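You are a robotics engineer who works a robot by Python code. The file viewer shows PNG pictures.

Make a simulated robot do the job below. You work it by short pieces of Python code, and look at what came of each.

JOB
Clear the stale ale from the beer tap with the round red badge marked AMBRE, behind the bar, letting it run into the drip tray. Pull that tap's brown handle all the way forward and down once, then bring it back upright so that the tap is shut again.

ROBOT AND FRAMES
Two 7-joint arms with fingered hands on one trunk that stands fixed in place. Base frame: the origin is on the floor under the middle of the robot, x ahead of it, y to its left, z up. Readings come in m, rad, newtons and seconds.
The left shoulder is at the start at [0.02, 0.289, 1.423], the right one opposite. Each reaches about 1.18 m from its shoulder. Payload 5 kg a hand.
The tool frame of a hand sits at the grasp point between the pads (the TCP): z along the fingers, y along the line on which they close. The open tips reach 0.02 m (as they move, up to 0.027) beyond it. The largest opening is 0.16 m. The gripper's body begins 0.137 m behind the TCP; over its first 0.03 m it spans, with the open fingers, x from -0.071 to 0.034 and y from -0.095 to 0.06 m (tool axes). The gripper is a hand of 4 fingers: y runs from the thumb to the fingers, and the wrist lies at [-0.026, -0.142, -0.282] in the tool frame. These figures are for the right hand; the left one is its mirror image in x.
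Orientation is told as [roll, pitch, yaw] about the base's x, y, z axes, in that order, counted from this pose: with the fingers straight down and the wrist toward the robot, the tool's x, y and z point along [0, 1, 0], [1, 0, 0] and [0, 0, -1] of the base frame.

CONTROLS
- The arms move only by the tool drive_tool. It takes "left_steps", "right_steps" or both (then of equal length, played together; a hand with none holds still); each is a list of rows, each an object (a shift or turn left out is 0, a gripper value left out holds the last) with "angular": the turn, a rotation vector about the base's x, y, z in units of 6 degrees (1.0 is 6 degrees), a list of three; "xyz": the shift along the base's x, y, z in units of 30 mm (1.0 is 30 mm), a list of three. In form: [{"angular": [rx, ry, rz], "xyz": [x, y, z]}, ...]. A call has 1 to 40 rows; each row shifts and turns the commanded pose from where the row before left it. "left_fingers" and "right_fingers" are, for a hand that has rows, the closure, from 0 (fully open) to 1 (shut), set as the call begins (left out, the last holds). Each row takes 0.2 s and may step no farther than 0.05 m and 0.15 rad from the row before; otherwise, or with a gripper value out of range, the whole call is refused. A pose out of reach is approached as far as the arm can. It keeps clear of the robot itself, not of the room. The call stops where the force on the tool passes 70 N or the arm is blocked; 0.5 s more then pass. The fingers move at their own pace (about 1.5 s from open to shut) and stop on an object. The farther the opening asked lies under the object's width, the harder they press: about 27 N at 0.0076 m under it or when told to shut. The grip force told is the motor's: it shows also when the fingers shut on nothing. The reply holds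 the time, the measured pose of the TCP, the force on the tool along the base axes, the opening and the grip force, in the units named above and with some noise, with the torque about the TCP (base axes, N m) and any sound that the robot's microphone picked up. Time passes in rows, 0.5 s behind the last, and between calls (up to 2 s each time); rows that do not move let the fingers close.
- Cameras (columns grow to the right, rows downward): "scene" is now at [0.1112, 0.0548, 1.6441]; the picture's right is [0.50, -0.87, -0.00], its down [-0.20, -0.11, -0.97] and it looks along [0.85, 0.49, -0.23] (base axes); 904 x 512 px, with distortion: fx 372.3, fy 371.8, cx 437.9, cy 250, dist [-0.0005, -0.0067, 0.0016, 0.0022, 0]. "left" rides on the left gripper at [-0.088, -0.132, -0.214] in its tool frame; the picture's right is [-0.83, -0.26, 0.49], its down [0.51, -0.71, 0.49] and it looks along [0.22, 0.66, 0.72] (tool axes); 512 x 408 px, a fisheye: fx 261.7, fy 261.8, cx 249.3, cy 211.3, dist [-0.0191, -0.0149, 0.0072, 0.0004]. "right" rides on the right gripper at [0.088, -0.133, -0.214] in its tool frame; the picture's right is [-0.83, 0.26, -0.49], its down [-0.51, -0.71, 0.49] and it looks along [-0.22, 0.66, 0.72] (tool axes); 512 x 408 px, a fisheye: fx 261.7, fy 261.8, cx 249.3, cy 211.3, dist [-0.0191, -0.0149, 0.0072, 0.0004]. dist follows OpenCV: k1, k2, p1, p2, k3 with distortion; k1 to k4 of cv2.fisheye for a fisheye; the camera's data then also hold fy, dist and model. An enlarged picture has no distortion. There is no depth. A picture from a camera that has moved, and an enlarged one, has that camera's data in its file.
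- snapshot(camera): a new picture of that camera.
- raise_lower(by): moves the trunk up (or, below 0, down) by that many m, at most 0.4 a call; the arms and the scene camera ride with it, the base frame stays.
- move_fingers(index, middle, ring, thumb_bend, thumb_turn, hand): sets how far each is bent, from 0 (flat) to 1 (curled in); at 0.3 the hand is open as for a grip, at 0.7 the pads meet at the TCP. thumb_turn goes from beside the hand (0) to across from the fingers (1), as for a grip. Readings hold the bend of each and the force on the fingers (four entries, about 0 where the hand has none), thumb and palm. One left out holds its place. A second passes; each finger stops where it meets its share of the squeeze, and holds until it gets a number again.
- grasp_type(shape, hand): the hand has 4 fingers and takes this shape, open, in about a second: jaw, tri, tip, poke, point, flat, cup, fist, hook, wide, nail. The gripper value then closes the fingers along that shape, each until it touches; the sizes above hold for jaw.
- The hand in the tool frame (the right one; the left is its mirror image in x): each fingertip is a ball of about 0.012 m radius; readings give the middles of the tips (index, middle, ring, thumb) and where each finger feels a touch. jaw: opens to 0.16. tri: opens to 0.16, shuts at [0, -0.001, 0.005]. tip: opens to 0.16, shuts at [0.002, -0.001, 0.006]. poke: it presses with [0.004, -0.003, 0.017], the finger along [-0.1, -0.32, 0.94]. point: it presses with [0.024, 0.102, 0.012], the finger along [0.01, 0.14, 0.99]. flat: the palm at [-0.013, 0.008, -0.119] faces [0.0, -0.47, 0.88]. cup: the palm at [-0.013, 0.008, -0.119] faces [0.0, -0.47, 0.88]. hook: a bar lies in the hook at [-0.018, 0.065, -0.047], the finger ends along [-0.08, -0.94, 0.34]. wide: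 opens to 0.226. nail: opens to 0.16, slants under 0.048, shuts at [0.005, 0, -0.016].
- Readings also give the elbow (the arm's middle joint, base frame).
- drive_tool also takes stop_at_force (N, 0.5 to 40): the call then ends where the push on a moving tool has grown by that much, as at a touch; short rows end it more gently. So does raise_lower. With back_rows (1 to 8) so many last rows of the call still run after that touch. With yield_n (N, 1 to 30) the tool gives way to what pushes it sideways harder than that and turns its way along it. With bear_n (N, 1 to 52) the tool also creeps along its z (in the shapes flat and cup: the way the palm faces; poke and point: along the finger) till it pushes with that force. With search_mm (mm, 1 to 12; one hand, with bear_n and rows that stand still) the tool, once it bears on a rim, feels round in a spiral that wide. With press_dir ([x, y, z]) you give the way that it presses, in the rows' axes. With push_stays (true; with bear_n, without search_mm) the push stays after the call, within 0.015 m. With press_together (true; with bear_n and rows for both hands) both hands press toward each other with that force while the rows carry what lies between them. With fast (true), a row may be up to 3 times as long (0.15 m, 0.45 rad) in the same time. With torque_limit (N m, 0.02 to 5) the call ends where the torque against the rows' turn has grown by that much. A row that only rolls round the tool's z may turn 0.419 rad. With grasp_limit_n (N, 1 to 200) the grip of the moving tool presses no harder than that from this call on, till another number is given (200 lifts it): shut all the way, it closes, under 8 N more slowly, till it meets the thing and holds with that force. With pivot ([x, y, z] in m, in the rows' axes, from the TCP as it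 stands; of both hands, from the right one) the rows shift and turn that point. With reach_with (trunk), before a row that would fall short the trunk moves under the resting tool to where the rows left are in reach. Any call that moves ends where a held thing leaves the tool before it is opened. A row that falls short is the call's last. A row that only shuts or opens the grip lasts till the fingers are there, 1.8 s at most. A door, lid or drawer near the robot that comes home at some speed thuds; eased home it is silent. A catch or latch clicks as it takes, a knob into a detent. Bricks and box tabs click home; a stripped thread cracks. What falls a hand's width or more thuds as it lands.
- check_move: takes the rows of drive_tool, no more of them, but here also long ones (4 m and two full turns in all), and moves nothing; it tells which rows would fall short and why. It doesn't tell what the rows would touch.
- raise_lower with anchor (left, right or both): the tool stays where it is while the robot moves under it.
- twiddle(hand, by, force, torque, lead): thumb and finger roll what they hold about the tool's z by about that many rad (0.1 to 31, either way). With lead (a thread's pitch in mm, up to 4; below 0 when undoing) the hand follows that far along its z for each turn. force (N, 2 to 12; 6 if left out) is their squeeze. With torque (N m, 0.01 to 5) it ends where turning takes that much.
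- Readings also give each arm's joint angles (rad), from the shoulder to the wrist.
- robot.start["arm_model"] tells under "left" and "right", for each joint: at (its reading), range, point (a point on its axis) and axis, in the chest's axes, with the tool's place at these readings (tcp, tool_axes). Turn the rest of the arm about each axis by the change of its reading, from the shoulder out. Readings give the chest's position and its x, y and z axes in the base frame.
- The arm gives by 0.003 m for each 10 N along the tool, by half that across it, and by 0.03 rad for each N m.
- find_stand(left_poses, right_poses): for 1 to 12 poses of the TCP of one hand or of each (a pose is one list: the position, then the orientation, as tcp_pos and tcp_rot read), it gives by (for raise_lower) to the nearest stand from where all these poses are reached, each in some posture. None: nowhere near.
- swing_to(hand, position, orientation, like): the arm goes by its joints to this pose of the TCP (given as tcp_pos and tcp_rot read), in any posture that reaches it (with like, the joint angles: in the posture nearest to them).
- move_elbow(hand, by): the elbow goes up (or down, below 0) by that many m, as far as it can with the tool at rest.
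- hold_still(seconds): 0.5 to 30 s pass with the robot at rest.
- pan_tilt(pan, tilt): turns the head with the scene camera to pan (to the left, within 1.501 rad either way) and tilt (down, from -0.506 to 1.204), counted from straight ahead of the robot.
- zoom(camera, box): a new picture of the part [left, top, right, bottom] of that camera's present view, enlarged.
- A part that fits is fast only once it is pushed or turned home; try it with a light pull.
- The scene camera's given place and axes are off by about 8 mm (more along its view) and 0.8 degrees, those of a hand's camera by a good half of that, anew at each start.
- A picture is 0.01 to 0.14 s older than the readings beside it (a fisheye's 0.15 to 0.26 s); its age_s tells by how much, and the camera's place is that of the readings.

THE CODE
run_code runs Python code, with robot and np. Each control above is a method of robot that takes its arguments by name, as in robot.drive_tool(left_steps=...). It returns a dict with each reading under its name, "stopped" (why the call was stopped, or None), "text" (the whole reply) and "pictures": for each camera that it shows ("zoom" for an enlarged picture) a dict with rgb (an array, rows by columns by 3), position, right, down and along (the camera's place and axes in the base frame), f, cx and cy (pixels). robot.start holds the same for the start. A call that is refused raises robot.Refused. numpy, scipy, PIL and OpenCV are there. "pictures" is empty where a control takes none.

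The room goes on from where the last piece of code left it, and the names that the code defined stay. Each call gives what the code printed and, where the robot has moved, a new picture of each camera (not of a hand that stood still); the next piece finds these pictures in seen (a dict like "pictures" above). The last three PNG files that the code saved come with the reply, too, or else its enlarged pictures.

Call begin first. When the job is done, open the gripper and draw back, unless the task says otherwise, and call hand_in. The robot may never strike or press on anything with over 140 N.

Request:
begin()

```text
The code runs in /workdir/runs/start0.
time: 0.0
left_tcp_pos: [0.5352, 0.6397, 1.5771]
left_tcp_rot: [-0.003, 0.0, -0.001]
left_wrist_force: [0.7, 0.6, 0.9]
left_wrist_torque: [0.01, 0.02, -0.01]
left_grip_width: 0.1595
left_finger_force: 0.0
left_shape: jaw
left_bend: [0.3, 0.3, 0.3, 0.3, 0.97]
left_finger forces: [0.0, 0.0, 0.1, 0.0, 0.1, 0.1]
left_fingertips: [[-0.0119, 0.0904, 0.0048], [0.0198, 0.0924, 0.0062], [0.0479, 0.0927, -0.0001], [-0.0006, -0.0936, 0.003]]
left_joint angles: [2.574, -0.119, -1.422, 1.485, -1.927, 1.501, 1.812]
left_elbow: [0.2657, 0.2678, 1.7958]
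right_tcp_pos: [0.7196, -0.043, 1.5086]
right_tcp_rot: [-0.002, 0.002, 0.0]
right_wrist_force: [-0.3, -0.5, 0.4]
right_wrist_torque: [-0.01, -0.02, 0.0]
right_grip_width: 0.1597
right_finger_force: 0.0
right_shape: jaw
right_bend: [0.3, 0.3, 0.3, 0.3, 0.97]
right_finger forces: [0.0, 0.0, 0.0, 0.1, 0.0, 0.1]
right_fingertips: [[0.0101, 0.0914, 0.0045], [-0.0186, 0.0922, 0.0061], [-0.048, 0.0932, 0.0], [0.0001, -0.0931, 0.0027]]
right_joint angles: [2.464, 0.302, 1.121, 1.435, 1.866, 1.241, -2.11]
right_elbow: [0.3041, -0.3942, 1.7528]
trunk travel left (down, up): [-0.425, 0.265]
chest position: [0.0109, 0.0036, 1.4223]
chest axes: [[1.0, -0.0004, -0.007], [0.0004, 1.0, -0.002], [0.007, 0.002, 1.0]]
head pan, tilt: [0.522, 0.22]
at 0 s; pictures: scene, right, left
```

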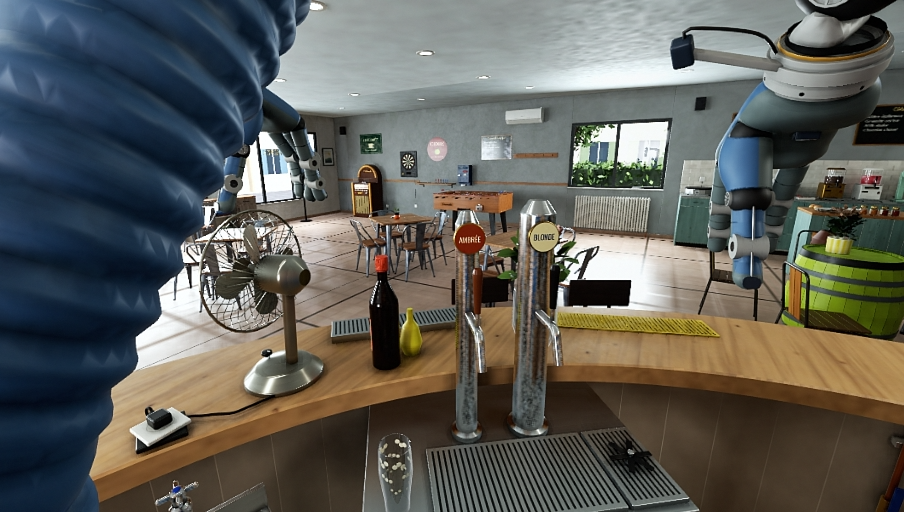

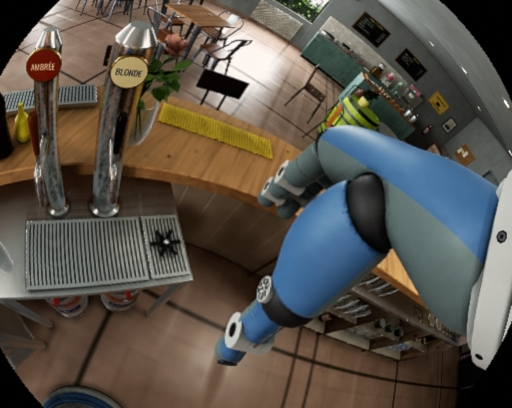

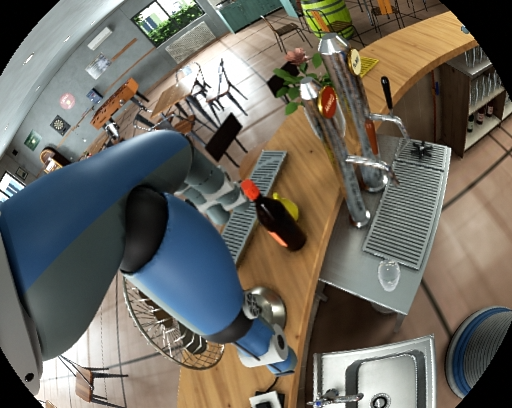

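```python
from PIL import Image
import cv2
def save(p,name,s=1):
    im=Image.fromarray(p['rgb'])
    if s!=1: im=im.resize((int(im.width*s),int(im.height*s)),Image.LANCZOS)
    im.save(name)
for k,v in robot.start['pictures'].items():
    print(k,{a:b for a,b in v.items() if a!='rgb'})
zs=robot.zoom(camera='scene',box=[420,190,600,450])
zl=robot.zoom(camera='left',box=[290,60,430,240])
zr=robot.zoom(camera='right',box=[0,20,160,240])
for z in (zs,zl,zr):
    print({a:b for a,b in z['pictures']['zoom'].items() if a!='rgb'}, z['pictures']['zoom']['rgb'].shape)
```

```text
scene {'position': array([0.1112, 0.0548, 1.6441]), 'right': array([ 0.4975, -0.8675, -0.0017]), 'down': array([-0.196 , -0.1105, -0.9744]), 'along': array([ 0.8451,  0.4851, -0.225 ]), 'f': 372.3, 'cx': 437.9, 'cy': 250.0, 'fy': 371.8, 'dist': array([-0.0005, -0.0067,  0.0016,  0.0022,  0.    ]), 'model': 'radial', 'age_s': 0.043}
right {'position': array([0.5874, 0.045 , 1.7216]), 'right': array([ 0.2586, -0.8342,  0.487 ]), 'down': array([-0.7107, -0.5058, -0.489 ]), 'along': array([ 0.6543, -0.2197, -0.7237]), 'f': 261.7, 'cx': 249.3, 'cy': 211.3, 'fy': 261.8, 'dist': array([-0.0191, -0.0149,  0.0072,  0.0004]), 'model': 'fisheye', 'age_s': 0.217}
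left {'position': array([0.4019, 0.5521, 1.7914]), 'right': array([-0.2596, -0.8357, -0.4839]), 'down': array([-0.7096,  0.505 , -0.4913]), 'along': array([ 0.655 ,  0.2159, -0.7242]), 'f': 261.7, 'cx': 249.3, 'cy': 211.3, 'fy': 261.8, 'dist': array([-0.0191, -0.0149,  0.0072,  0.0004]), 'model': 'fisheye', 'age_s': 0.188}
{'position': array([0.1112, 0.0548, 1.6441]), 'right': array([ 0.4975, -0.8675, -0.0017]), 'down': array([-0.196 , -0.1105, -0.9744]), 'along': array([ 0.8451,  0.4851, -0.225 ]), 'f': 734.2, 'cx': 310.3, 'cy': 118.5, 'age_s': 0.043} (513, 904, 3)
{'position': array([0.4019, 0.5521, 1.7914]), 'right': array([-0.2596, -0.8357, -0.4839]), 'down': array([-0.7096,  0.505 , -0.4913]), 'along': array([ 0.655 ,  0.2159, -0.7242]), 'f': 523.1, 'cx': -49.2, 'cy': 441.6, 'age_s': 0.188} (512, 512, 3)
{'position': array([0.5874, 0.045 , 1.7216]), 'right': array([ 0.2586, -0.8342,  0.487 ]), 'down': array([-0.7107, -0.5058, -0.489 ]), 'along': array([ 0.6543, -0.2197, -0.7237]), 'f': 221.0, 'cx': 473.8, 'cy': 473.8, 'age_s': 0.217} (512, 512, 3)
at 0 s; pictures: 002_zoom.png, 003_zoom.png, 004_zoom.png
```

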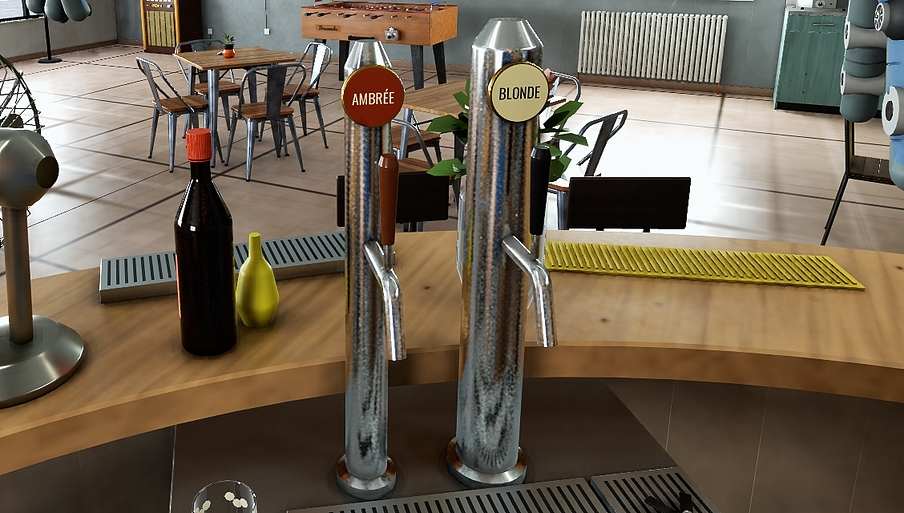

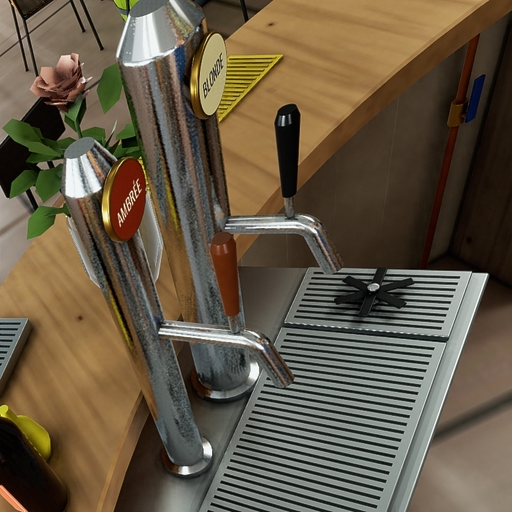

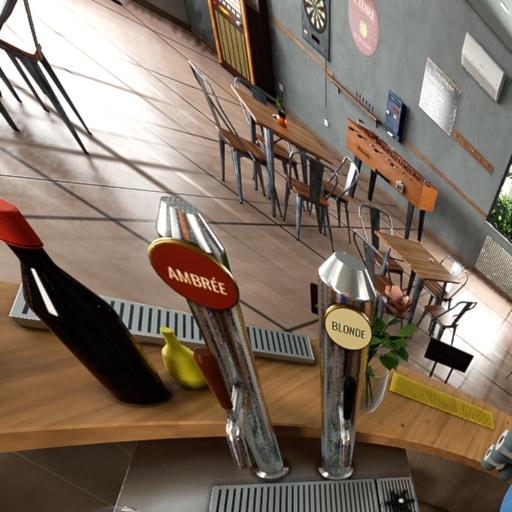

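```python
def ray(p,u,v):
    m=p.get('model')
    f=p['f'];fy=p.get('fy',f)
    K=np.array([[f,0,p['cx']],[0,fy,p['cy']],[0,0,1.]])
    pt=np.array([[[u,v]]],float)
    if m=='fisheye': x,y=cv2.fisheye.undistortPoints(pt,K,np.array(p['dist'],float)).ravel()
    elif m=='radial': x,y=cv2.undistortPoints(pt,K,np.array(p['dist'],float)).ravel()
    else: x,y=(u-p['cx'])/f,(v-p['cy'])/fy
    d=x*np.array(p['right'])+y*np.array(p['down'])+np.array(p['along'])
    return np.array(p['position']),d/np.linalg.norm(d)
def tri(*rs):
    A=np.zeros((3,3));b=np.zeros(3)
    for o,d in rs:
        M=np.eye(3)-np.outer(d,d);A+=M;b+=M@o
    x=np.linalg.solve(A,b)
    return x.round(4),[round(float(np.linalg.norm(np.cross(x-o,d))),4) for o,d in rs]
def proj(p,X):
    X=np.array(X,float)-p['position']
    c=np.array([X@p['right'],X@p['down'],X@p['along']])
    f=p['f'];fy=p.get('fy',f)
    K=np.array([[f,0,p['cx']],[0,fy,p['cy']],[0,0,1.]])
    m=p.get('model')
    if m=='fisheye': return cv2.fisheye.projectPoints(c.reshape(1,1,3),np.zeros(3),np.zeros(3),K,np.array(p['dist'],float))[0].ravel()
    if m=='radial': return cv2.projectPoints(c.reshape(1,1,3),np.zeros(3),np.zeros(3),K,np.array(p['dist'],float))[0].ravel()
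    return np.array([f*c[0]/c[2]+p['cx'],fy*c[1]/c[2]+p['cy']])
S,L,R=[z['pictures']['zoom'] for z in (zs,zl,zr)]
pts={'top':((388,155),(222,238),(202,353)),'bot':((388,245),(232,315),(228,405)),'piv':((389,266),(235,335),None),'spout':((397,358),(285,382),(243,465)),'badge':((372,95),(125,198),(194,275)),
'towertop':((366,43),(82,147),(175,203)),'root':((372,247),(163,328),None),'base':((366,480),(187,457),(270,472)),
'Btop':((540,151),(288,109),(350,378)),'Bbot':((537,235),(289,196),(347,420)),'Bspout':((547,345),(333,268),None),'Bbadge':((520,92),(210,76),(348,329)),'Bbase':((487,465),(225,380),(336,470))}
for k,v in pts.items():
    print(k,tri(*[ray(p,*uv) for p,uv in zip((S,L,R),v) if uv]))
P0=robot.start['pictures']
print('glass top',tri(ray(P0['scene'],395,443),ray(P0['left'],388,270)))
print('bottle top',tri(ray(P0['scene'],381,258),ray(P0['left'],247,185)))
print(robot.start['arm_model'])
```

```text
top (array([0.7874, 0.3517, 1.4262]), [0.0092, 0.0106, 0.0045])
bot (array([0.7898, 0.353 , 1.3255]), [0.0093, 0.0146, 0.0063])
piv (array([0.7779, 0.3534, 1.3046]), [0.0144, 0.0144])
spout (array([0.7524, 0.3245, 1.2185]), [0.0097, 0.0149, 0.006])
badge (array([0.8508, 0.4017, 1.4747]), [0.0087, 0.0096, 0.0028])
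towertop (array([0.8713, 0.4187, 1.5311]), [0.0078, 0.0087, 0.0028])
root (array([0.8443, 0.4016, 1.294 ]), [0.0112, 0.0112])
base (array([0.8669, 0.4144, 0.951 ]), [0.0127, 0.0128, 0.004])
Btop (array([0.8882, 0.2196, 1.4278]), [0.0058, 0.0093, 0.0039])
Bbot (array([0.8882, 0.2181, 1.328 ]), [0.0103, 0.0118, 0.0033])
Bspout (array([0.8461, 0.1943, 1.2252]), [0.0101, 0.0101])
Bbadge (array([0.9397, 0.2593, 1.4755]), [0.0102, 0.0103, 0.0018])
Bbase (array([0.9684, 0.2828, 0.9524]), [0.0154, 0.0173, 0.0044])
glass top (array([0.6029, 0.4485, 1.1067]), [0.0128, 0.0128])
bottle top (array([0.8345, 0.6474, 1.4045]), [0.0099, 0.0099])
{'left': {'at': [2.57349, -0.11798, -1.42262, 1.48493, -1.92754, 1.50151, 1.812], 'range': [[-1.15192, 2.96706], [-0.40143, 2.56563], [-2.56563, 2.56563], [0.03491, 2.51327], [-2.86234, 2.86234], [-2.00713, 2.00713], [-3.00197, 3.00197]], 'point': [[0.0101, 0.2054, 0.0014], [0.0101, 0.2862, 0.0016], [0.081, 0.2702, 0.1144], [0.2529, 0.2668, 0.3782], [0.3011, 0.3877, 0.4196], [0.3661, 0.6594, 0.446], [0.3998, 0.6595, 0.4026]], 'axis': [[0.0, -1.0, -0.002], [-0.8467, -0.0011, 0.5321], [-0.5284, 0.1195, -0.8405], [-0.8281, 0.1455, 0.5413], [-0.2316, -0.9682, -0.0941], [-0.7675, 0.2413, -0.5939], [-0.6124, -0.0019, 0.7905]], 'slides': [False, False, False, False, False, False, False], 'tcp': [0.5123, 0.6338, 0.1659], 'tool_axes': [[0.0008, 1.0, 0.003], [0.9999, -0.0009, 0.0133], [0.0133, 0.003, -0.9999]]}, 'right': {'at': [2.46371, 0.30264, 1.12137, 1.43553, 1.86523, 1.24075, -2.10993], 'range': [[-1.15192, 2.96706], [-0.40143, 2.56563], [-2.56563, 2.56563], [0.03491, 2.51327], [-2.86234, 2.86234], [-2.00713, 2.00713], [-3.00197, 3.00197]], 'point': [[0.0101, -0.2111, 0.0006], [0.0101, -0.2919, 0.0004], [0.0897, -0.3321, 0.1006], [0.293, -0.3961, 0.3325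], [0.388, -0.3032, 0.3641], [0.5515, -0.0754, 0.3763], [0.5852, -0.0753, 0.3328]], 'axis': [[0.0, -1.0, -0.002], [0.7833, 0.0013, -0.6217], [0.5934, -0.2996, 0.7471], [-0.625, 0.4134, 0.6622], [0.5826, 0.8116, 0.0433], [-0.6785, 0.515, -0.5238], [0.6121, 0.0022, -0.7908]], 'slides': [False, False, False, False, False, False, False], 'tcp': [0.6976, -0.0482, 0.0963], 'tool_axes': [[0.0003, 1.0, 0.0029], [0.9999, -0.0003, 0.0129], [0.0129, 0.0029, -0.9999]]}}
at 0 s; pictures: none, as the robot has not moved
```

```python
from scipy.spatial.transform import Rotation as Rot
R0=np.array([[0,1,0],[1,0,0],[0,0,-1.]]).T
def Rof(rpy): return Rot.from_euler('xyz',rpy).as_matrix()@R0
def rpyof(Rm): return Rot.from_matrix(Rm@R0.T).as_euler('xyz')
UP=np.array([0,0,1.])
def frame(head):
    global U,B
    U=-np.array([np.cos(head),np.sin(head),0]); B=np.array([-np.sin(head),np.cos(head),0])
frame(np.radians(37.5))
PIV=np.array([0.789,0.352,1.305])
def Rtool(tilt):
    t=np.radians(tilt)
    z=-(np.cos(t)*UP+np.sin(t)*U); y=-B; x=np.cross(y,z)
    return np.column_stack([x,y,z])
def row(dp,dr): return {'xyz':list(map(float,np.array(dp)/0.03)),'angular':list(map(float,np.array(dr)/np.radians(6)))}
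def rows_between(p0,Ra,p1,Rb,step=0.03,astep=0.1,n=None):
    dp=np.array(p1)-p0; dr=Rot.from_matrix(Rb@Ra.T).as_rotvec()
    if n is None: n=max(1,int(np.ceil(max(np.linalg.norm(dp)/step,np.linalg.norm(dr)/astep))))
    return [row(dp/n,dr/n) for _ in range(n)]
def arc(th,r): 
    t=np.radians(th); return PIV+r*(np.cos(t)*UP+np.sin(t)*U)
st=robot.start
p=np.array(st['right_tcp_pos']);Rc=Rof(st['right_tcp_rot'])
for tilt0 in (15,25):
    way=[(p,Rc),(arc(0,.095)-0.16*Rtool(tilt0)[:,2],Rtool(tilt0)),(arc(0,.095),Rtool(tilt0))]+[(arc(a,.095),Rtool(tilt0+a)) for a in range(10,101,10)]
    rows=[]
    for (a,Ra),(b,Rb) in zip(way[:-1],way[1:]): rows+=rows_between(a,Ra,b,Rb,n=1)
    r=robot.check_move(right_steps=rows); print(tilt0,r['text'])
print(robot.find_stand(right_poses=[list(a)+list(rpyof(Ra)) for a,Ra in way[1:]])['text'])
```

```text
15 right hand would fall short: row 1, 2, 3, 4 (row 1: joint 2 at its end (1 is at the shoulder); short by 0.126 m and 0.332 rad; another posture of the arm reaches the last pose; with reach_with the robot looks for a place from which the rows are in reach)
right fingertips at the last pose, as now bent (base frame): [[0.767, 0.222, 1.301], [0.778, 0.229, 1.275], [0.785, 0.233, 1.246], [0.658, 0.37, 1.291]]
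25 right hand would fall short: row 1, 2, 3, 4 (row 1: joint 2 at its end (1 is at the shoulder); short by 0.063 m and 0.175 rad; another posture of the arm reaches the last pose; with reach_with the robot looks for a place from which the rows are in reach)
right fingertips at the last pose, as now bent (base frame): [[0.765, 0.221, 1.301], [0.78, 0.231, 1.277], [0.79, 0.237, 1.25], [0.657, 0.37, 1.291]]
by: None
at 0 s; pictures: scene
```

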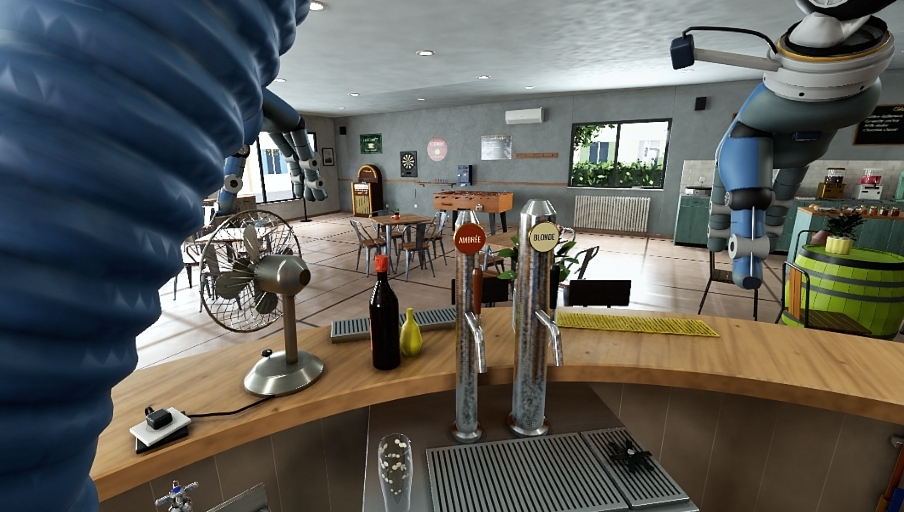

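```python
def Rtool(tilt,sy=-1):
    t=np.radians(tilt)
    z=-(np.cos(t)*UP+np.sin(t)*U); y=sy*B; x=np.cross(y,z)
    return np.column_stack([x,y,z])
for hand in ('left','right'):
  p=np.array(st[hand+'_tcp_pos']);Rc=Rof(st[hand+'_tcp_rot'])
  for sy in (-1,1):
    for tilt0 in (20,35,50):
        way=[(p,Rc),(arc(0,.095)-0.10*Rtool(tilt0,sy)[:,2],Rtool(tilt0,sy)),(arc(0,.095),Rtool(tilt0,sy))]+[(arc(a,.095),Rtool(tilt0+a,sy)) for a in range(15,91,15)]
        rows=[]
        for (a,Ra),(b,Rb) in zip(way[:-1],way[1:]): rows+=rows_between(a,Ra,b,Rb,n=1)
        r=robot.check_move(**{hand+'_steps':rows}); print(hand,sy,tilt0,r['text'].split('\n')[0])
        print('   ',robot.find_stand(**{hand+'_poses':[list(a)+list(rpyof(Ra)) for a,Ra in way[1:]]})['text'])
```

```text
left -1 20 every row is in reach
    by: 0.0
left -1 35 left hand would fall short: row 8 (row 8: joint 2, 6 at its end (1 is at the shoulder); short by 0.008 m and 0.07 rad; another posture of the arm reaches the last pose; with reach_with the robot looks for a place from which the rows are in reach)
    by: 0.0
left -1 50 left hand would fall short: row 7, 8 (row 7: joint 2, 6 at its end (1 is at the shoulder); short by 0.005 m and 0.052 rad; another posture of the arm reaches the last pose; with reach_with the robot looks for a place from which the rows are in reach)
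    by: 0.0
left 1 20 left hand would fall short: row 1, 2, 3, 4, 5, 6, 7, 8 (row 1: joint 2, 7 at its end (1 is at the shoulder); short by 0.204 m and 1.169 rad; another posture of the arm reaches the last pose; with reach_with the robot looks for a place from which the rows are in reach)
    by: 0.1
left 1 35 left hand would fall short: row 1, 2, 3, 4, 5, 6, 7, 8 (row 1: joint 2, 3, 7 at its end (1 is at the shoulder); short by 0.207 m and 1.187 rad; another posture of the arm reaches the last pose; with reach_with the robot looks for a place from which the rows are in reach)
    by: 0.0
left 1 50 left hand would fall short: row 1, 2, 3, 4, 5, 6, 7, 8 (row 1: joint 2, 3 at its end (1 is at the shoulder); short by 0.219 m and 1.257 rad; another posture of the arm reaches the last pose; with reach_with the robot looks for a place from which the rows are in reach)
    by: 0.0
right -1 20 right hand would fall short: row 1, 2, 3 (row 1: joint 2 at its end (1 is at the shoulder); short by 0.099 m and 0.262 rad; another posture of the arm reaches the last pose; with reach_with the robot looks for a place from which the rows are in reach)
    by: None
right -1 35 right hand would fall short: row 1, 2, 3 (row 1: joint 2 at its end (1 is at the shoulder); short by 0.016 m and 0.052 rad; another posture of the arm reaches the last pose; with reach_with the robot looks for a place from which the rows are in reach)
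    by: None
right -1 50 right hand would fall short: row 2, 8 (row 2: joint 2 at its end (1 is at the shoulder); short by 0.007 m and 0.0 rad; the last pose is in reach with the trunk moved by -0.15 m; with reach_with the robot looks for a place from which the rows are in reach)
    by: None
right 1 20 right hand would fall short: row 1, 2, 3, 4, 5, 6, 7 (row 1: joint 7 at its end (1 is at the shoulder); short by 0.218 m and 1.292 rad; another posture of the arm reaches the last pose; with reach_with the robot looks for a place from which the rows are in reach)
    by: None
right 1 35 right hand would fall short: row 1, 2, 3, 4, 5, 8 (row 1: joint 7 at its end (1 is at the shoulder); short by 0.19 m and 1.187 rad; another posture of the arm reaches the last pose; with reach_with the robot looks for a place from which the rows are in reach)
    by: None
right 1 50 right hand would fall short: row 1, 2, 3, 4, 7, 8 (row 1: joint 7 at its end (1 is at the shoulder); short by 0.153 m and 1.012 rad; another posture of the arm reaches the last pose; with reach_with the robot looks for a place from which the rows are in reach)
    by: None
at 0 s; pictures: scene
```

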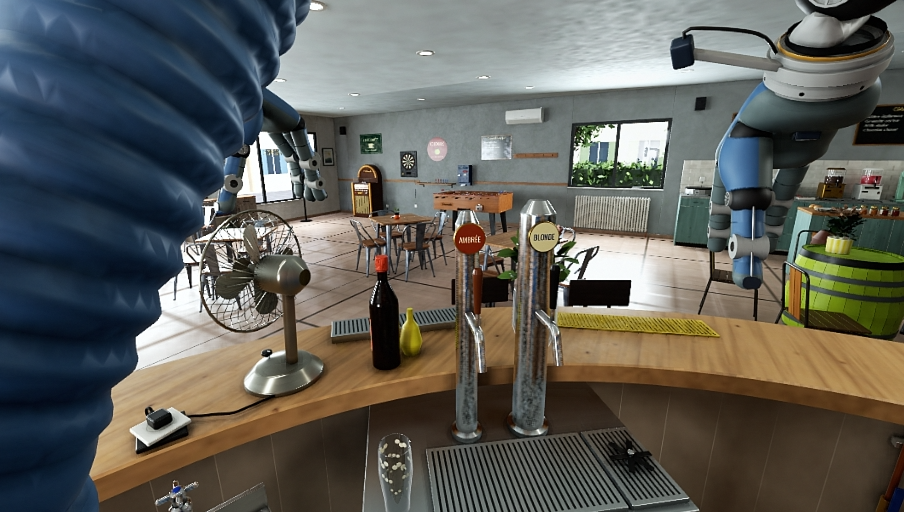

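```python
cmdP=np.array(st['left_tcp_pos']);cmdR=Rof(st['left_tcp_rot'])
def brief(r,h='left'):
    print('t',r.get('time'),'stopped',r['stopped'],'pos',r[h+'_tcp_pos'],'rot',r[h+'_tcp_rot'],'F',r[h+'_wrist_force'],'T',r[h+'_wrist_torque'],'w',r[h+'_grip_width'],'gf',r[h+'_finger_force'],'ff',r.get(h+'_finger forces'))
    for l in r['text'].split('\n'):
        if any(k in l.lower() for k in ('sound','heard','short','touch','micro')): print('   ',l)
last=st
def go(p,Rm,step=0.02,astep=0.08,**kw):
    global cmdP,cmdR,last
    rows=rows_between(cmdP,cmdR,np.array(p),Rm,step,astep)
    r=robot.drive_tool(left_steps=rows,**kw); last=r
    if r['stopped']: cmdP=np.array(r['left_tcp_pos']);cmdR=Rof(r['left_tcp_rot'])
    else: cmdP=np.array(p,float);cmdR=Rm
    brief(r); return r
r=go([0.60,0.48,1.56],Rof([0,0,-0.45]),left_fingers=0.5)
print(r['text'])
V1=robot.snapshot(camera='left')['pictures']['left']
print(proj(V1,arc(0,.12)),proj(V1,PIV))
```

```text
t 3.4 stopped None pos [0.5974, 0.4785, 1.5633] rot [-0.003, -0.002, -0.451] F [0.3, -0.5, -0.2] T [-0.02, -0.02, -0.01] w 0.08 gf 0.1 ff [0.1, 0.0, 0.0, 0.0, 0.1, 0.1]
time: 3.4
left_tcp_pos: [0.5974, 0.4785, 1.5633]
left_tcp_rot: [-0.003, -0.002, -0.451]
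left_wrist_force: [0.3, -0.5, -0.2]
left_wrist_torque: [-0.02, -0.02, -0.01]
left_grip_width: 0.08
left_finger_force: 0.1
left_shape: jaw
left_bend: [0.5, 0.5, 0.5, 0.5, 1.0]
left_finger forces: [0.1, 0.0, 0.0, 0.0, 0.1, 0.1]
left_fingertips: [[-0.0095, 0.0522, 0.0063], [0.0186, 0.0516, 0.0063], [0.0471, 0.0526, 0.0009], [0.0005, -0.0534, 0.0037]]
left_joint angles: [2.576, -0.258, -1.227, 1.504, -1.871, 1.621, 1.628]
left_elbow: [0.2677, 0.2044, 1.7872]
right_tcp_pos: [0.7195, -0.0431, 1.5088]
right_tcp_rot: [-0.002, 0.002, 0.0]
right_wrist_force: [0.7, -0.2, -0.1]
right_wrist_torque: [0.01, -0.04, 0.02]
right_grip_width: 0.1597
right_finger_force: 0.1
right_shape: jaw
right_bend: [0.3, 0.3, 0.3, 0.3, 0.97]
right_finger forces: [0.0, 0.0, 0.0, 0.0, 0.0, 0.0]
right_fingertips: [[0.0101, 0.0914, 0.0045], [-0.0186, 0.0922, 0.0061], [-0.048, 0.0932, 0.0], [0.0001, -0.0931, 0.0027]]
right_joint angles: [2.464, 0.3, 1.122, 1.433, 1.866, 1.243, -2.11]
right_elbow: [0.3055, -0.3892, 1.7555]
left joints allow a turn about the tool's z of: [1.222, -1.047]
trunk travel left (down, up): [-0.425, 0.265]
chest position: [0.0097, 0.0009, 1.4217]
chest axes: [[1.0, 0.0, -0.0071], [0.0, 1.0, -0.0012], [0.0071, 0.0012, 1.0]]
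head pan, tilt: [0.522, 0.22]
[265.35396373 183.23437591] [288.5618845  213.36659187]
at 3 s; pictures: scene, left
```

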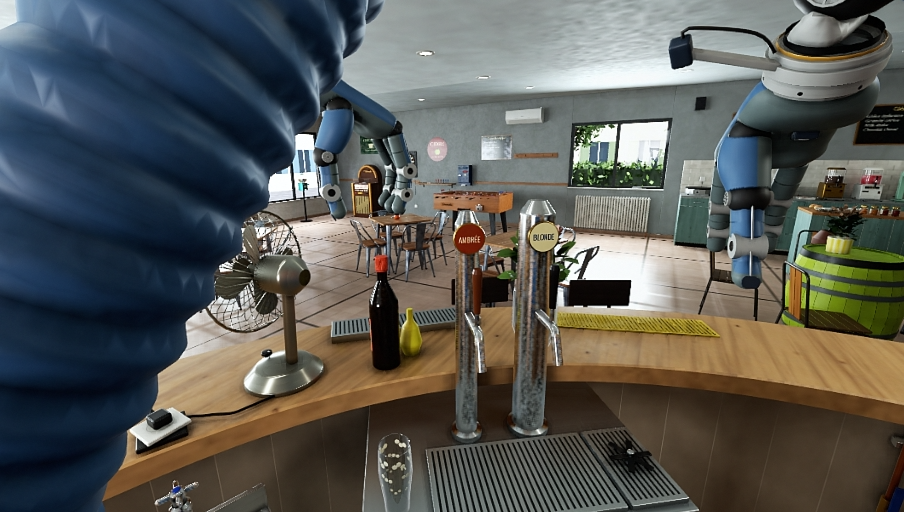

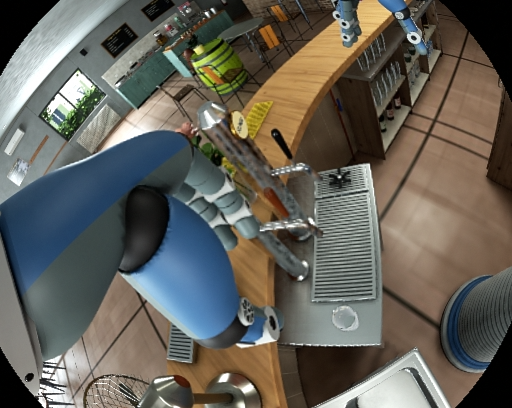

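```python
Z1=robot.zoom(camera='left',box=[230,130,340,250])['pictures']['zoom']
T0=25
r=go(arc(0,.095)-0.13*Rtool(T0)[:,2]+0.02*U,Rtool(T0),step=0.015,astep=0.06)
print(r['left_joint angles'],r['left_elbow'])
robot.hold_still(seconds=0.5)
V2=robot.snapshot(camera='left')['pictures']['left']
c=(proj(V2,arc(0,.12))+proj(V2,PIV))/2;print(c)
Z2=robot.zoom(camera='left',box=[int(c[0]-70),int(c[1]-70),int(c[0]+70),int(c[1]+70)])['pictures']['zoom']
```

```text
t 7.3 stopped None pos [0.7263, 0.3038, 1.5206] rot [0.438, 0.001, -0.914] F [-0.5, 0.2, 0.1] T [-0.01, 0.0, -0.01] w 0.0801 gf 0.0 ff [0.0, 0.0, 0.1, 0.1, 0.0, 0.0]
[2.822, -0.307, -0.518, 1.593, -2.021, 1.009, 1.312] [0.1874, 0.1695, 1.8253]
[294.56971156 302.75341103]
at 8 s; pictures: scene, left, 037_zoom.png, 041_zoom.png
```

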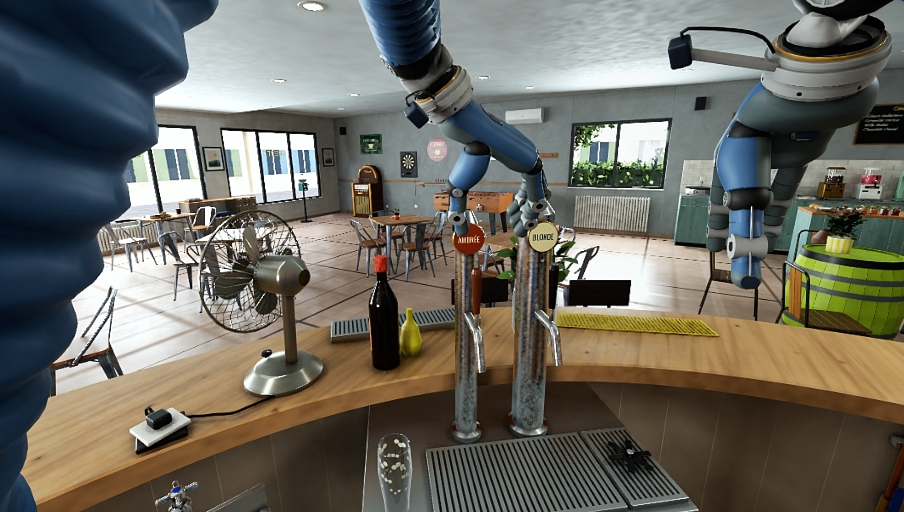

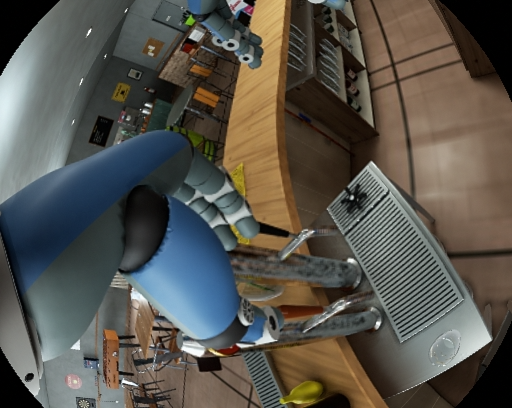

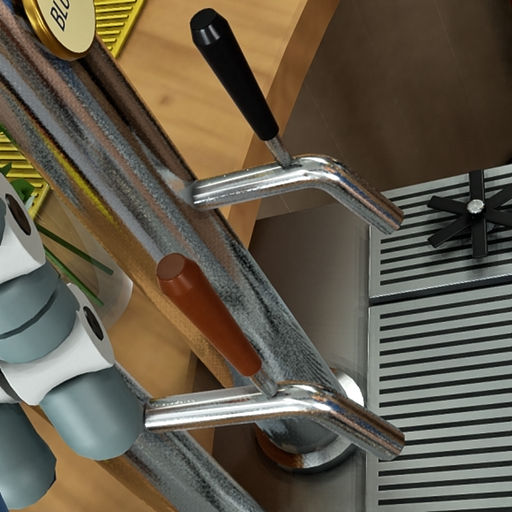

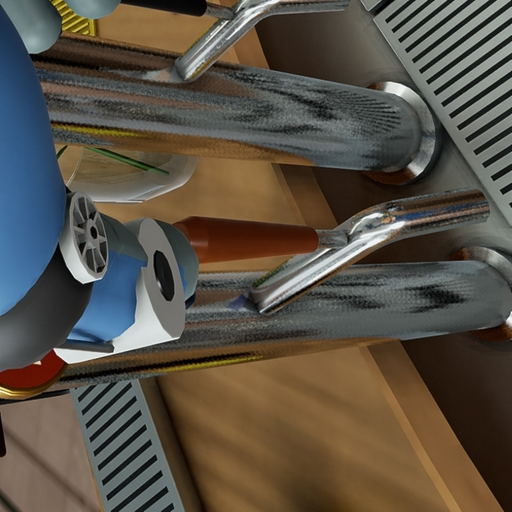

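```python
pts={'top':((222,238),(171,266),None),'bot':((232,312),(250,368),(315,240)),'stem':((236,332),(271,393),(345,239)),'spout':((285,382),(392,448),(485,205)),'root':((163,328),(147,416),(256,302)),'Bstem':((290,216),(288,164),(230,14)),'Broot':((227,226),(193,196),(183,72))}
res={}
for k,v in pts.items():
    res[k]=tri(*[ray(p,*uv) for p,uv in zip((L,Z1,Z2),v) if uv]); print(k,res[k])
d=res['root'][0]-res['spout'][0];print(np.degrees(np.arctan2(d[1],d[0])))
d=res['Bstem'][0]-res['stem'][0];print(np.degrees(np.arctan2(d[1],d[0]))+90)
# fingertip overlay to check camera calibration
rr=robot.hold_still(seconds=0.5)
Pt=np.array(rr['left_tcp_pos']);Rt=Rof(rr['left_tcp_rot'])
ZF=robot.zoom(camera='left',box=[190,200,330,340])['pictures']['zoom']
im=ZF['rgb'].copy()
for t in rr['left_fingertips']:
    X=Pt+Rt@np.array(t);uv=proj(ZF,X);rad=0.012/np.linalg.norm(X-ZF['position'])*ZF['f']
    cv2.circle(im,tuple(int(round(a)) for a in uv),int(rad),(255,255,0),1)
Image.fromarray(im).resize((1024,1024)).save('ft.png')
ZR=robot.zoom(camera='right',box=[10,90,80,220])['pictures']['zoom'];save(ZR,'zr.png')
ZS=robot.zoom(camera='scene',box=[430,250,530,380])['pictures']['zoom'];save(ZS,'zs.png')
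```

```text
top (array([0.7587, 0.3668, 1.4405]), [0.0002, 0.0002])
bot (array([0.7691, 0.362 , 1.3292]), [0.0029, 0.0027, 0.0041])
stem (array([0.769 , 0.3617, 1.2994]), [0.0016, 0.0026, 0.0024])
spout (array([0.7313, 0.3351, 1.2225]), [0.0024, 0.0029, 0.0037])
root (array([0.8311, 0.4122, 1.2948]), [0.002, 0.0032, 0.0018])
Bstem (array([0.866 , 0.2336, 1.3047]), [0.0022, 0.0014, 0.0026])
Broot (array([0.9236, 0.2745, 1.2902]), [0.0017, 0.0035, 0.0034])
37.68770414301299
37.13376730656121
at 8 s; pictures: scene, ft.png, zr.png, zs.png
```

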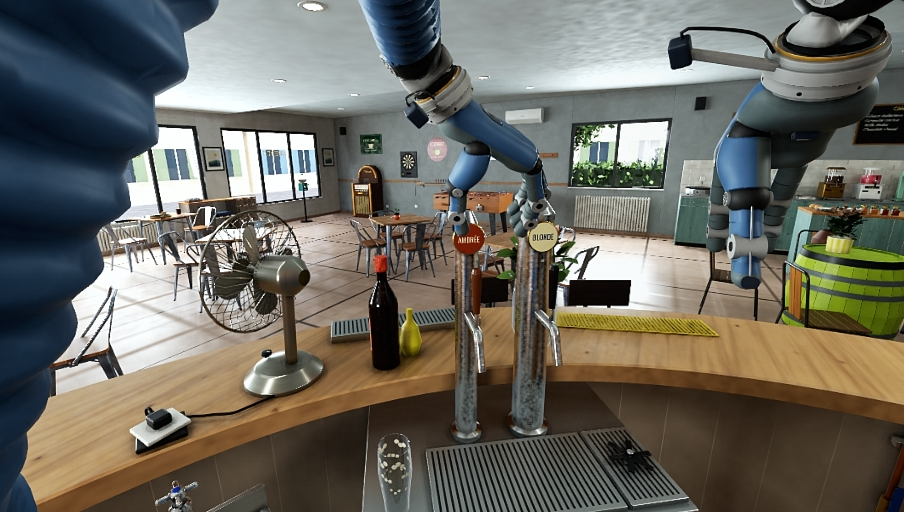

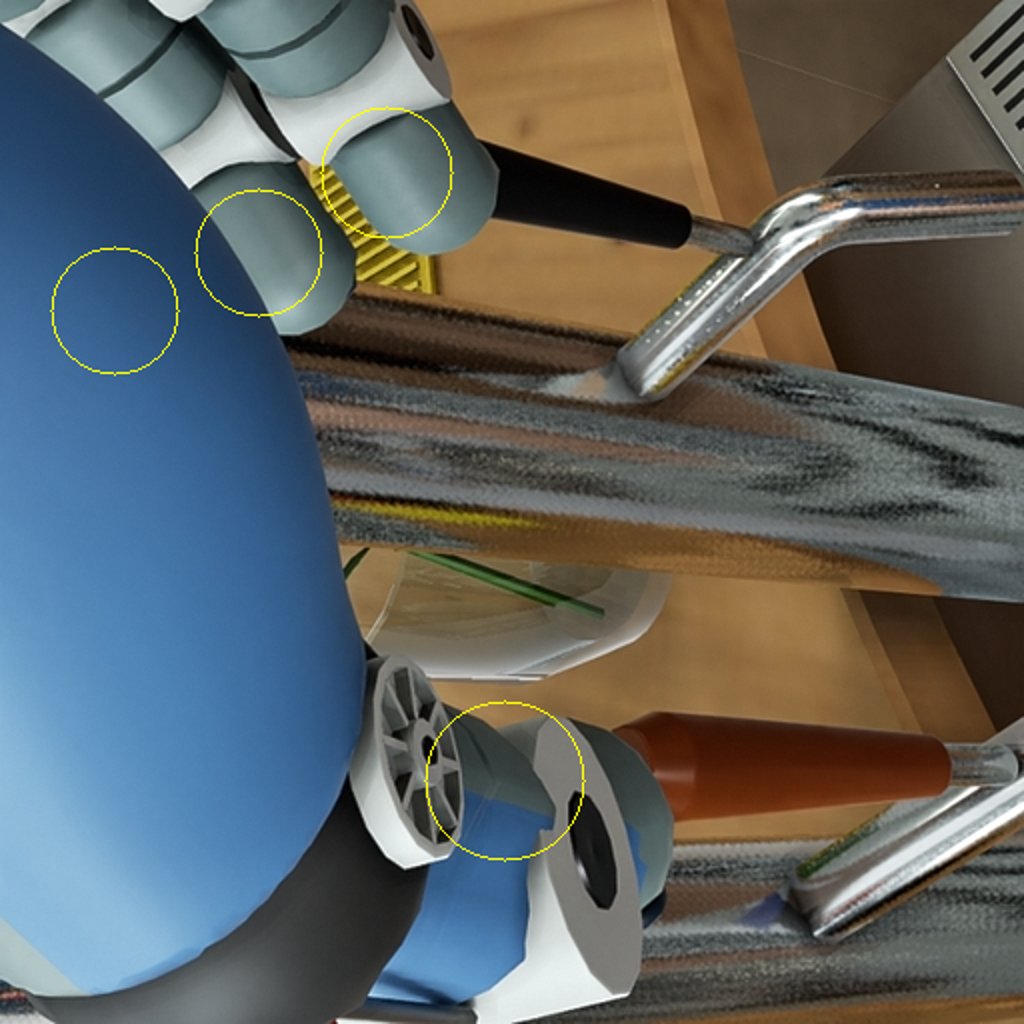

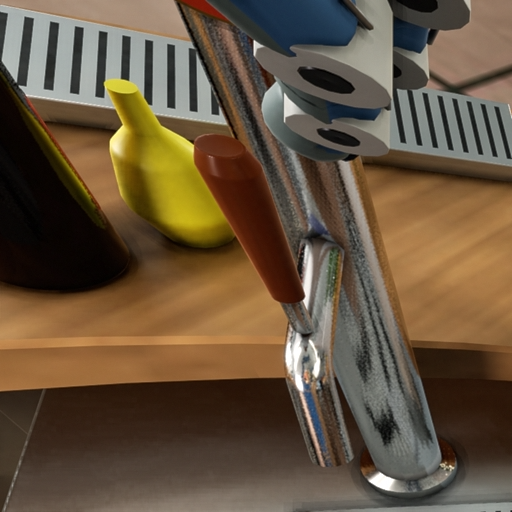

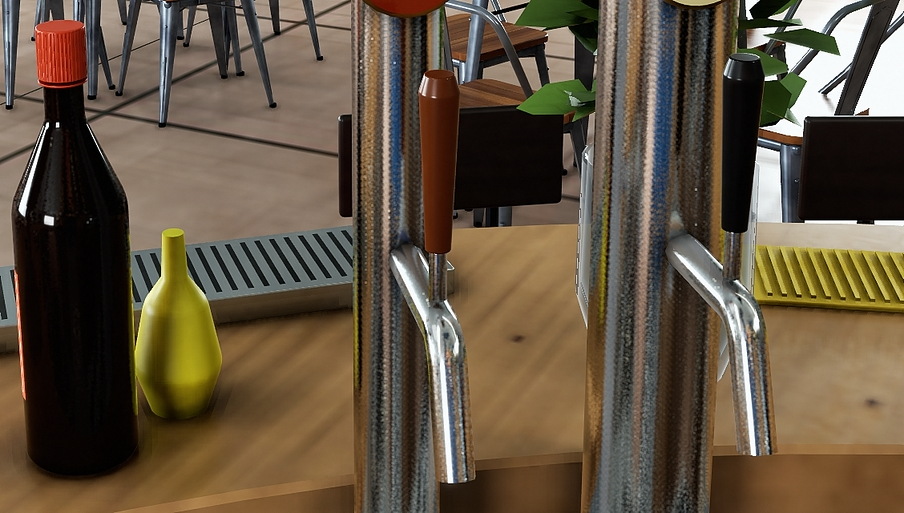

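```python
from scipy.optimize import least_squares
SC=robot.snapshot(camera='scene')['pictures']['scene']; RC=robot.snapshot(camera='right')['pictures']['right']
views={'S':(S,'scene'),'ZS':(ZS,'scene'),'L':(L,'left'),'Z1':(Z1,'left'),'Z2':(Z2,'left'),'ZF':(ZF,'left'),'R':(R,'right'),'ZR':(ZR,'right')}
obs={'top':{'ZS':(439,74),'ZR':(219,146),'L':(222,238),'Z1':(171,266)},
'bot':{'ZS':(438,250),'ZR':(288,294),'L':(232,311),'Z1':(250,366),'ZF':(471,383)},
'stem':{'ZS':(438,300),'ZR':(303,330),'L':(236,330),'Z1':(271,391),'ZF':(503,382)},
'spout':{'ZS':(457,479),'ZR':(334,458),'L':(285,380),'Z1':(392,446),'Z2':(483,205)},
'root':{'ZS':(404,256),'ZR':(320,246),'L':(163,328),'Z1':(147,416),'ZF':(408,452)},
'Btop':{'ZS':(744,58),'L':(288,109),'Z1':(205,19),'R':(350,378)},
'Bbot':{'ZS':(734,230),'L':(289,193),'Z1':(267,132),'ZF':(341,113)},
'Bstem':{'ZS':(731,280),'L':(290,215),'Z1':(287,162),'ZF':(372,121)},
'Bspout':{'ZS':(756,451),'L':(333,266),'Z1':(393,222)},
'star':{'L':(374,287),'Z1':(475,207),'R':(400,500)},
'yv':{'ZS':(173,232),'ZR':(120,86)},
'badge':{'S':(373,95),'L':(125,198),'R':(194,275)},
'Bbadge':{'S':(520,92),'L':(210,76),'R':(348,329)},
'ttop':{'S':(366,42),'L':(82,147),'R':(175,201)},
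}
def camR(p): 
    M=np.column_stack([p['right'],p['down'],p['along']]); u,_,v=np.linalg.svd(M); return u@v
def corr(p,c):
    M=camR(p); q=dict(p); q['position']=np.array(p['position'])+M@c[:3]; M2=M@Rot.from_rotvec(c[3:]).as_matrix()
    q['right'],q['down'],q['along']=M2.T; return q
def BA(views,obs,fixed=()):
    names=list(obs); cams=['scene','left','right']
    X0=np.array([tri(*[ray(views[v][0],*uv) for v,uv in obs[n].items()])[0] for n in names])
    loc={n:{v:camR(views[v][0]).T@ray(views[v][0],*uv)[1] for v,uv in obs[n].items()} for n in names}
    sig={'scene':[.006,.006,.01]+[.009]*3,'left':[.003]*3+[.005]*3,'right':[.003]*3+[.005]*3}
    def fun(x,show=False):
        C={c:x[6*i:6*i+6] for i,c in enumerate(cams)}; X=x[18:].reshape(-1,3); out=[]
        cv={v:corr(p,C[c]) for v,(p,c) in views.items()}
        for n,Xi in zip(names,X):
            e=[]
            for v,d in loc[n].items():
                q=cv[v]; w=np.array([q['right'],q['down'],q['along']])@(Xi-q['position']); rr=np.cross(w/np.linalg.norm(w),d); out+=list(rr/0.002); e.append((v,round(np.linalg.norm(rr)*1000,1)))
            if show: print(n,Xi.round(4),e)
        for v,uv,Xk,s in fixed:
            o,d=ray(cv[v],*uv); w=Xk-o; out+=list(np.cross(w/np.linalg.norm(w),d)/s)
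            if show: print('fix',v,np.linalg.norm(np.cross(w,d)).round(4))
        for c in cams: out+=list(C[c]/sig[c])
        return np.array(out)
    s=least_squares(fun,np.r_[np.zeros(18),X0.ravel()],loss='soft_l1')
    fun(s.x,True); print(s.x[:18].reshape(3,6).round(4))
    cov=np.linalg.inv(s.jac.T@s.jac); print('sd',np.sqrt(np.diag(cov))[18:24].round(4))
    return {c:s.x[6*i:6*i+6] for i,c in enumerate(cams)},dict(zip(names,s.x[18:].reshape(-1,3)))
C,X=BA(views,obs)
```

```text
top [0.7955 0.3613 1.4073] [('ZS', np.float64(0.5)), ('ZR', np.float64(0.4)), ('L', np.float64(1.1)), ('Z1', np.float64(1.2))]
bot [0.7961 0.361  1.3058] [('ZS', np.float64(0.1)), ('ZR', np.float64(1.0)), ('L', np.float64(0.7)), ('Z1', np.float64(1.6)), ('ZF', np.float64(3.9))]
stem [0.796  0.3606 1.2759] [('ZS', np.float64(0.2)), ('ZR', np.float64(1.5)), ('L', np.float64(1.3)), ('Z1', np.float64(1.2)), ('ZF', np.float64(1.8))]
spout [0.7598 0.3323 1.1916] [('ZS', np.float64(1.3)), ('ZR', np.float64(1.1)), ('L', np.float64(1.5)), ('Z1', np.float64(1.6)), ('Z2', np.float64(3.8))]
root [0.8622 0.4125 1.2655] [('ZS', np.float64(0.9)), ('ZR', np.float64(0.3)), ('L', np.float64(2.0)), ('Z1', np.float64(4.0)), ('ZF', np.float64(1.5))]
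Btop [0.8999 0.226  1.408 ] [('ZS', np.float64(0.1)), ('L', np.float64(1.1)), ('Z1', np.float64(0.9)), ('R', np.float64(1.6))]
Bbot [0.9015 0.2255 1.3061] [('ZS', np.float64(0.1)), ('L', np.float64(0.7)), ('Z1', np.float64(2.4)), ('ZF', np.float64(2.5))]
Bstem [0.9014 0.2252 1.2758] [('ZS', np.float64(0.4)), ('L', np.float64(0.6)), ('Z1', np.float64(0.2)), ('ZF', np.float64(0.8))]
Bspout [0.8646 0.1975 1.1941] [('ZS', np.float64(0.3)), ('L', np.float64(2.1)), ('Z1', np.float64(1.4))]
star [0.9695 0.0434 0.9579] [('L', np.float64(0.7)), ('Z1', np.float64(1.2)), ('R', np.float64(0.6))]
yv [0.9358 0.6379 1.208 ] [('ZS', np.float64(0.2)), ('ZR', np.float64(0.1))]
badge [0.8582 0.4116 1.457 ] [('S', np.float64(1.2)), ('L', np.float64(1.1)), ('R', np.float64(1.0))]
Bbadge [0.9526 0.2675 1.4549] [('S', np.float64(2.6)), ('L', np.float64(0.9)), ('R', np.float64(1.0))]
ttop [0.8785 0.4288 1.5161] [('S', np.float64(2.2)), ('L', np.float64(1.5)), ('R', np.float64(3.1))]
[[-0.0029  0.0071 -0.0048 -0.0194 -0.0077  0.0064]
 [-0.0044  0.0002  0.0158  0.0019 -0.0014  0.0023]
 [-0.005   0.0055  0.0034 -0.0027  0.     -0.0027]]
sd [0.0062 0.0017 0.0038 0.0063 0.0016 0.0047]
at 8 s; pictures: none, as the robot has not moved
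```

```python
rP=np.array(st['right_tcp_pos']);rR=Rof(st['right_tcp_rot'])
for tgt,yaw in (([0.88,-0.02,1.42],0.7),([0.86,-0.03,1.42],0.5),([0.88,-0.03,1.40],0.3)):
    rows=rows_between(rP,rR,np.array(tgt),Rof([0,0,yaw]),0.015,0.06)
    t=robot.check_move(right_steps=rows)['text'].split('\n')[0];print(tgt,yaw,t)
    if 'every row' in t:
        r=robot.drive_tool(right_steps=rows,right_fingers=0.5);brief(r,'right');rP=np.array(tgt);rR=Rof([0,0,yaw]);break
r=robot.hold_still(seconds=1.5);brief(r);brief(r,'right')
RC2=robot.snapshot(camera='right')['pictures']['right']
c=proj(RC2,[0.79,0.36,1.36]);print(c)
ZR2=robot.zoom(camera='right',box=[int(max(0,c[0]-65)),int(max(0,c[1]-65)),int(c[0]+65),int(c[1]+65)])['pictures']['zoom'];save(ZR2,'zr2.png',2)
```

```text
[0.88, -0.02, 1.42] 0.7 right hand would fall short: row 12, 13 (row 12: joint 7 at its end (1 is at the shoulder); short by 0.013 m and 0.052 rad; another posture of the arm reaches the last pose; with reach_with the robot looks for a place from which the rows are in reach)
[0.86, -0.03, 1.42] 0.5 every row is in reach
t 11.5 stopped None pos [0.8585, -0.0302, 1.42] rot [-0.001, 0.001, 0.5] F [-0.9, 0.3, 1.2] T [0.0, -0.04, 0.04] w 0.0792 gf 0.0 ff [0.0, 0.0, 0.0, 0.1, 0.0, 0.1]
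t 13.0 stopped None pos [0.7269, 0.3049, 1.5203] rot [0.438, 0.002, -0.915] F [-0.3, -0.2, -0.5] T [0.0, -0.03, 0.02] w 0.0801 gf 0.1 ff [0.1, 0.0, 0.0, 0.0, 0.0, 0.1]
t 13.0 stopped None pos [0.8587, -0.0306, 1.4184] rot [0.004, -0.002, 0.498] F [-0.1, 0.2, -0.2] T [0.0, -0.02, -0.01] w 0.0792 gf 0.0 ff [0.1, 0.0, 0.0, 0.1, 0.0, 0.0]
[59.39234964 91.37663911]
at 13 s; pictures: scene, right, zr2.png
```

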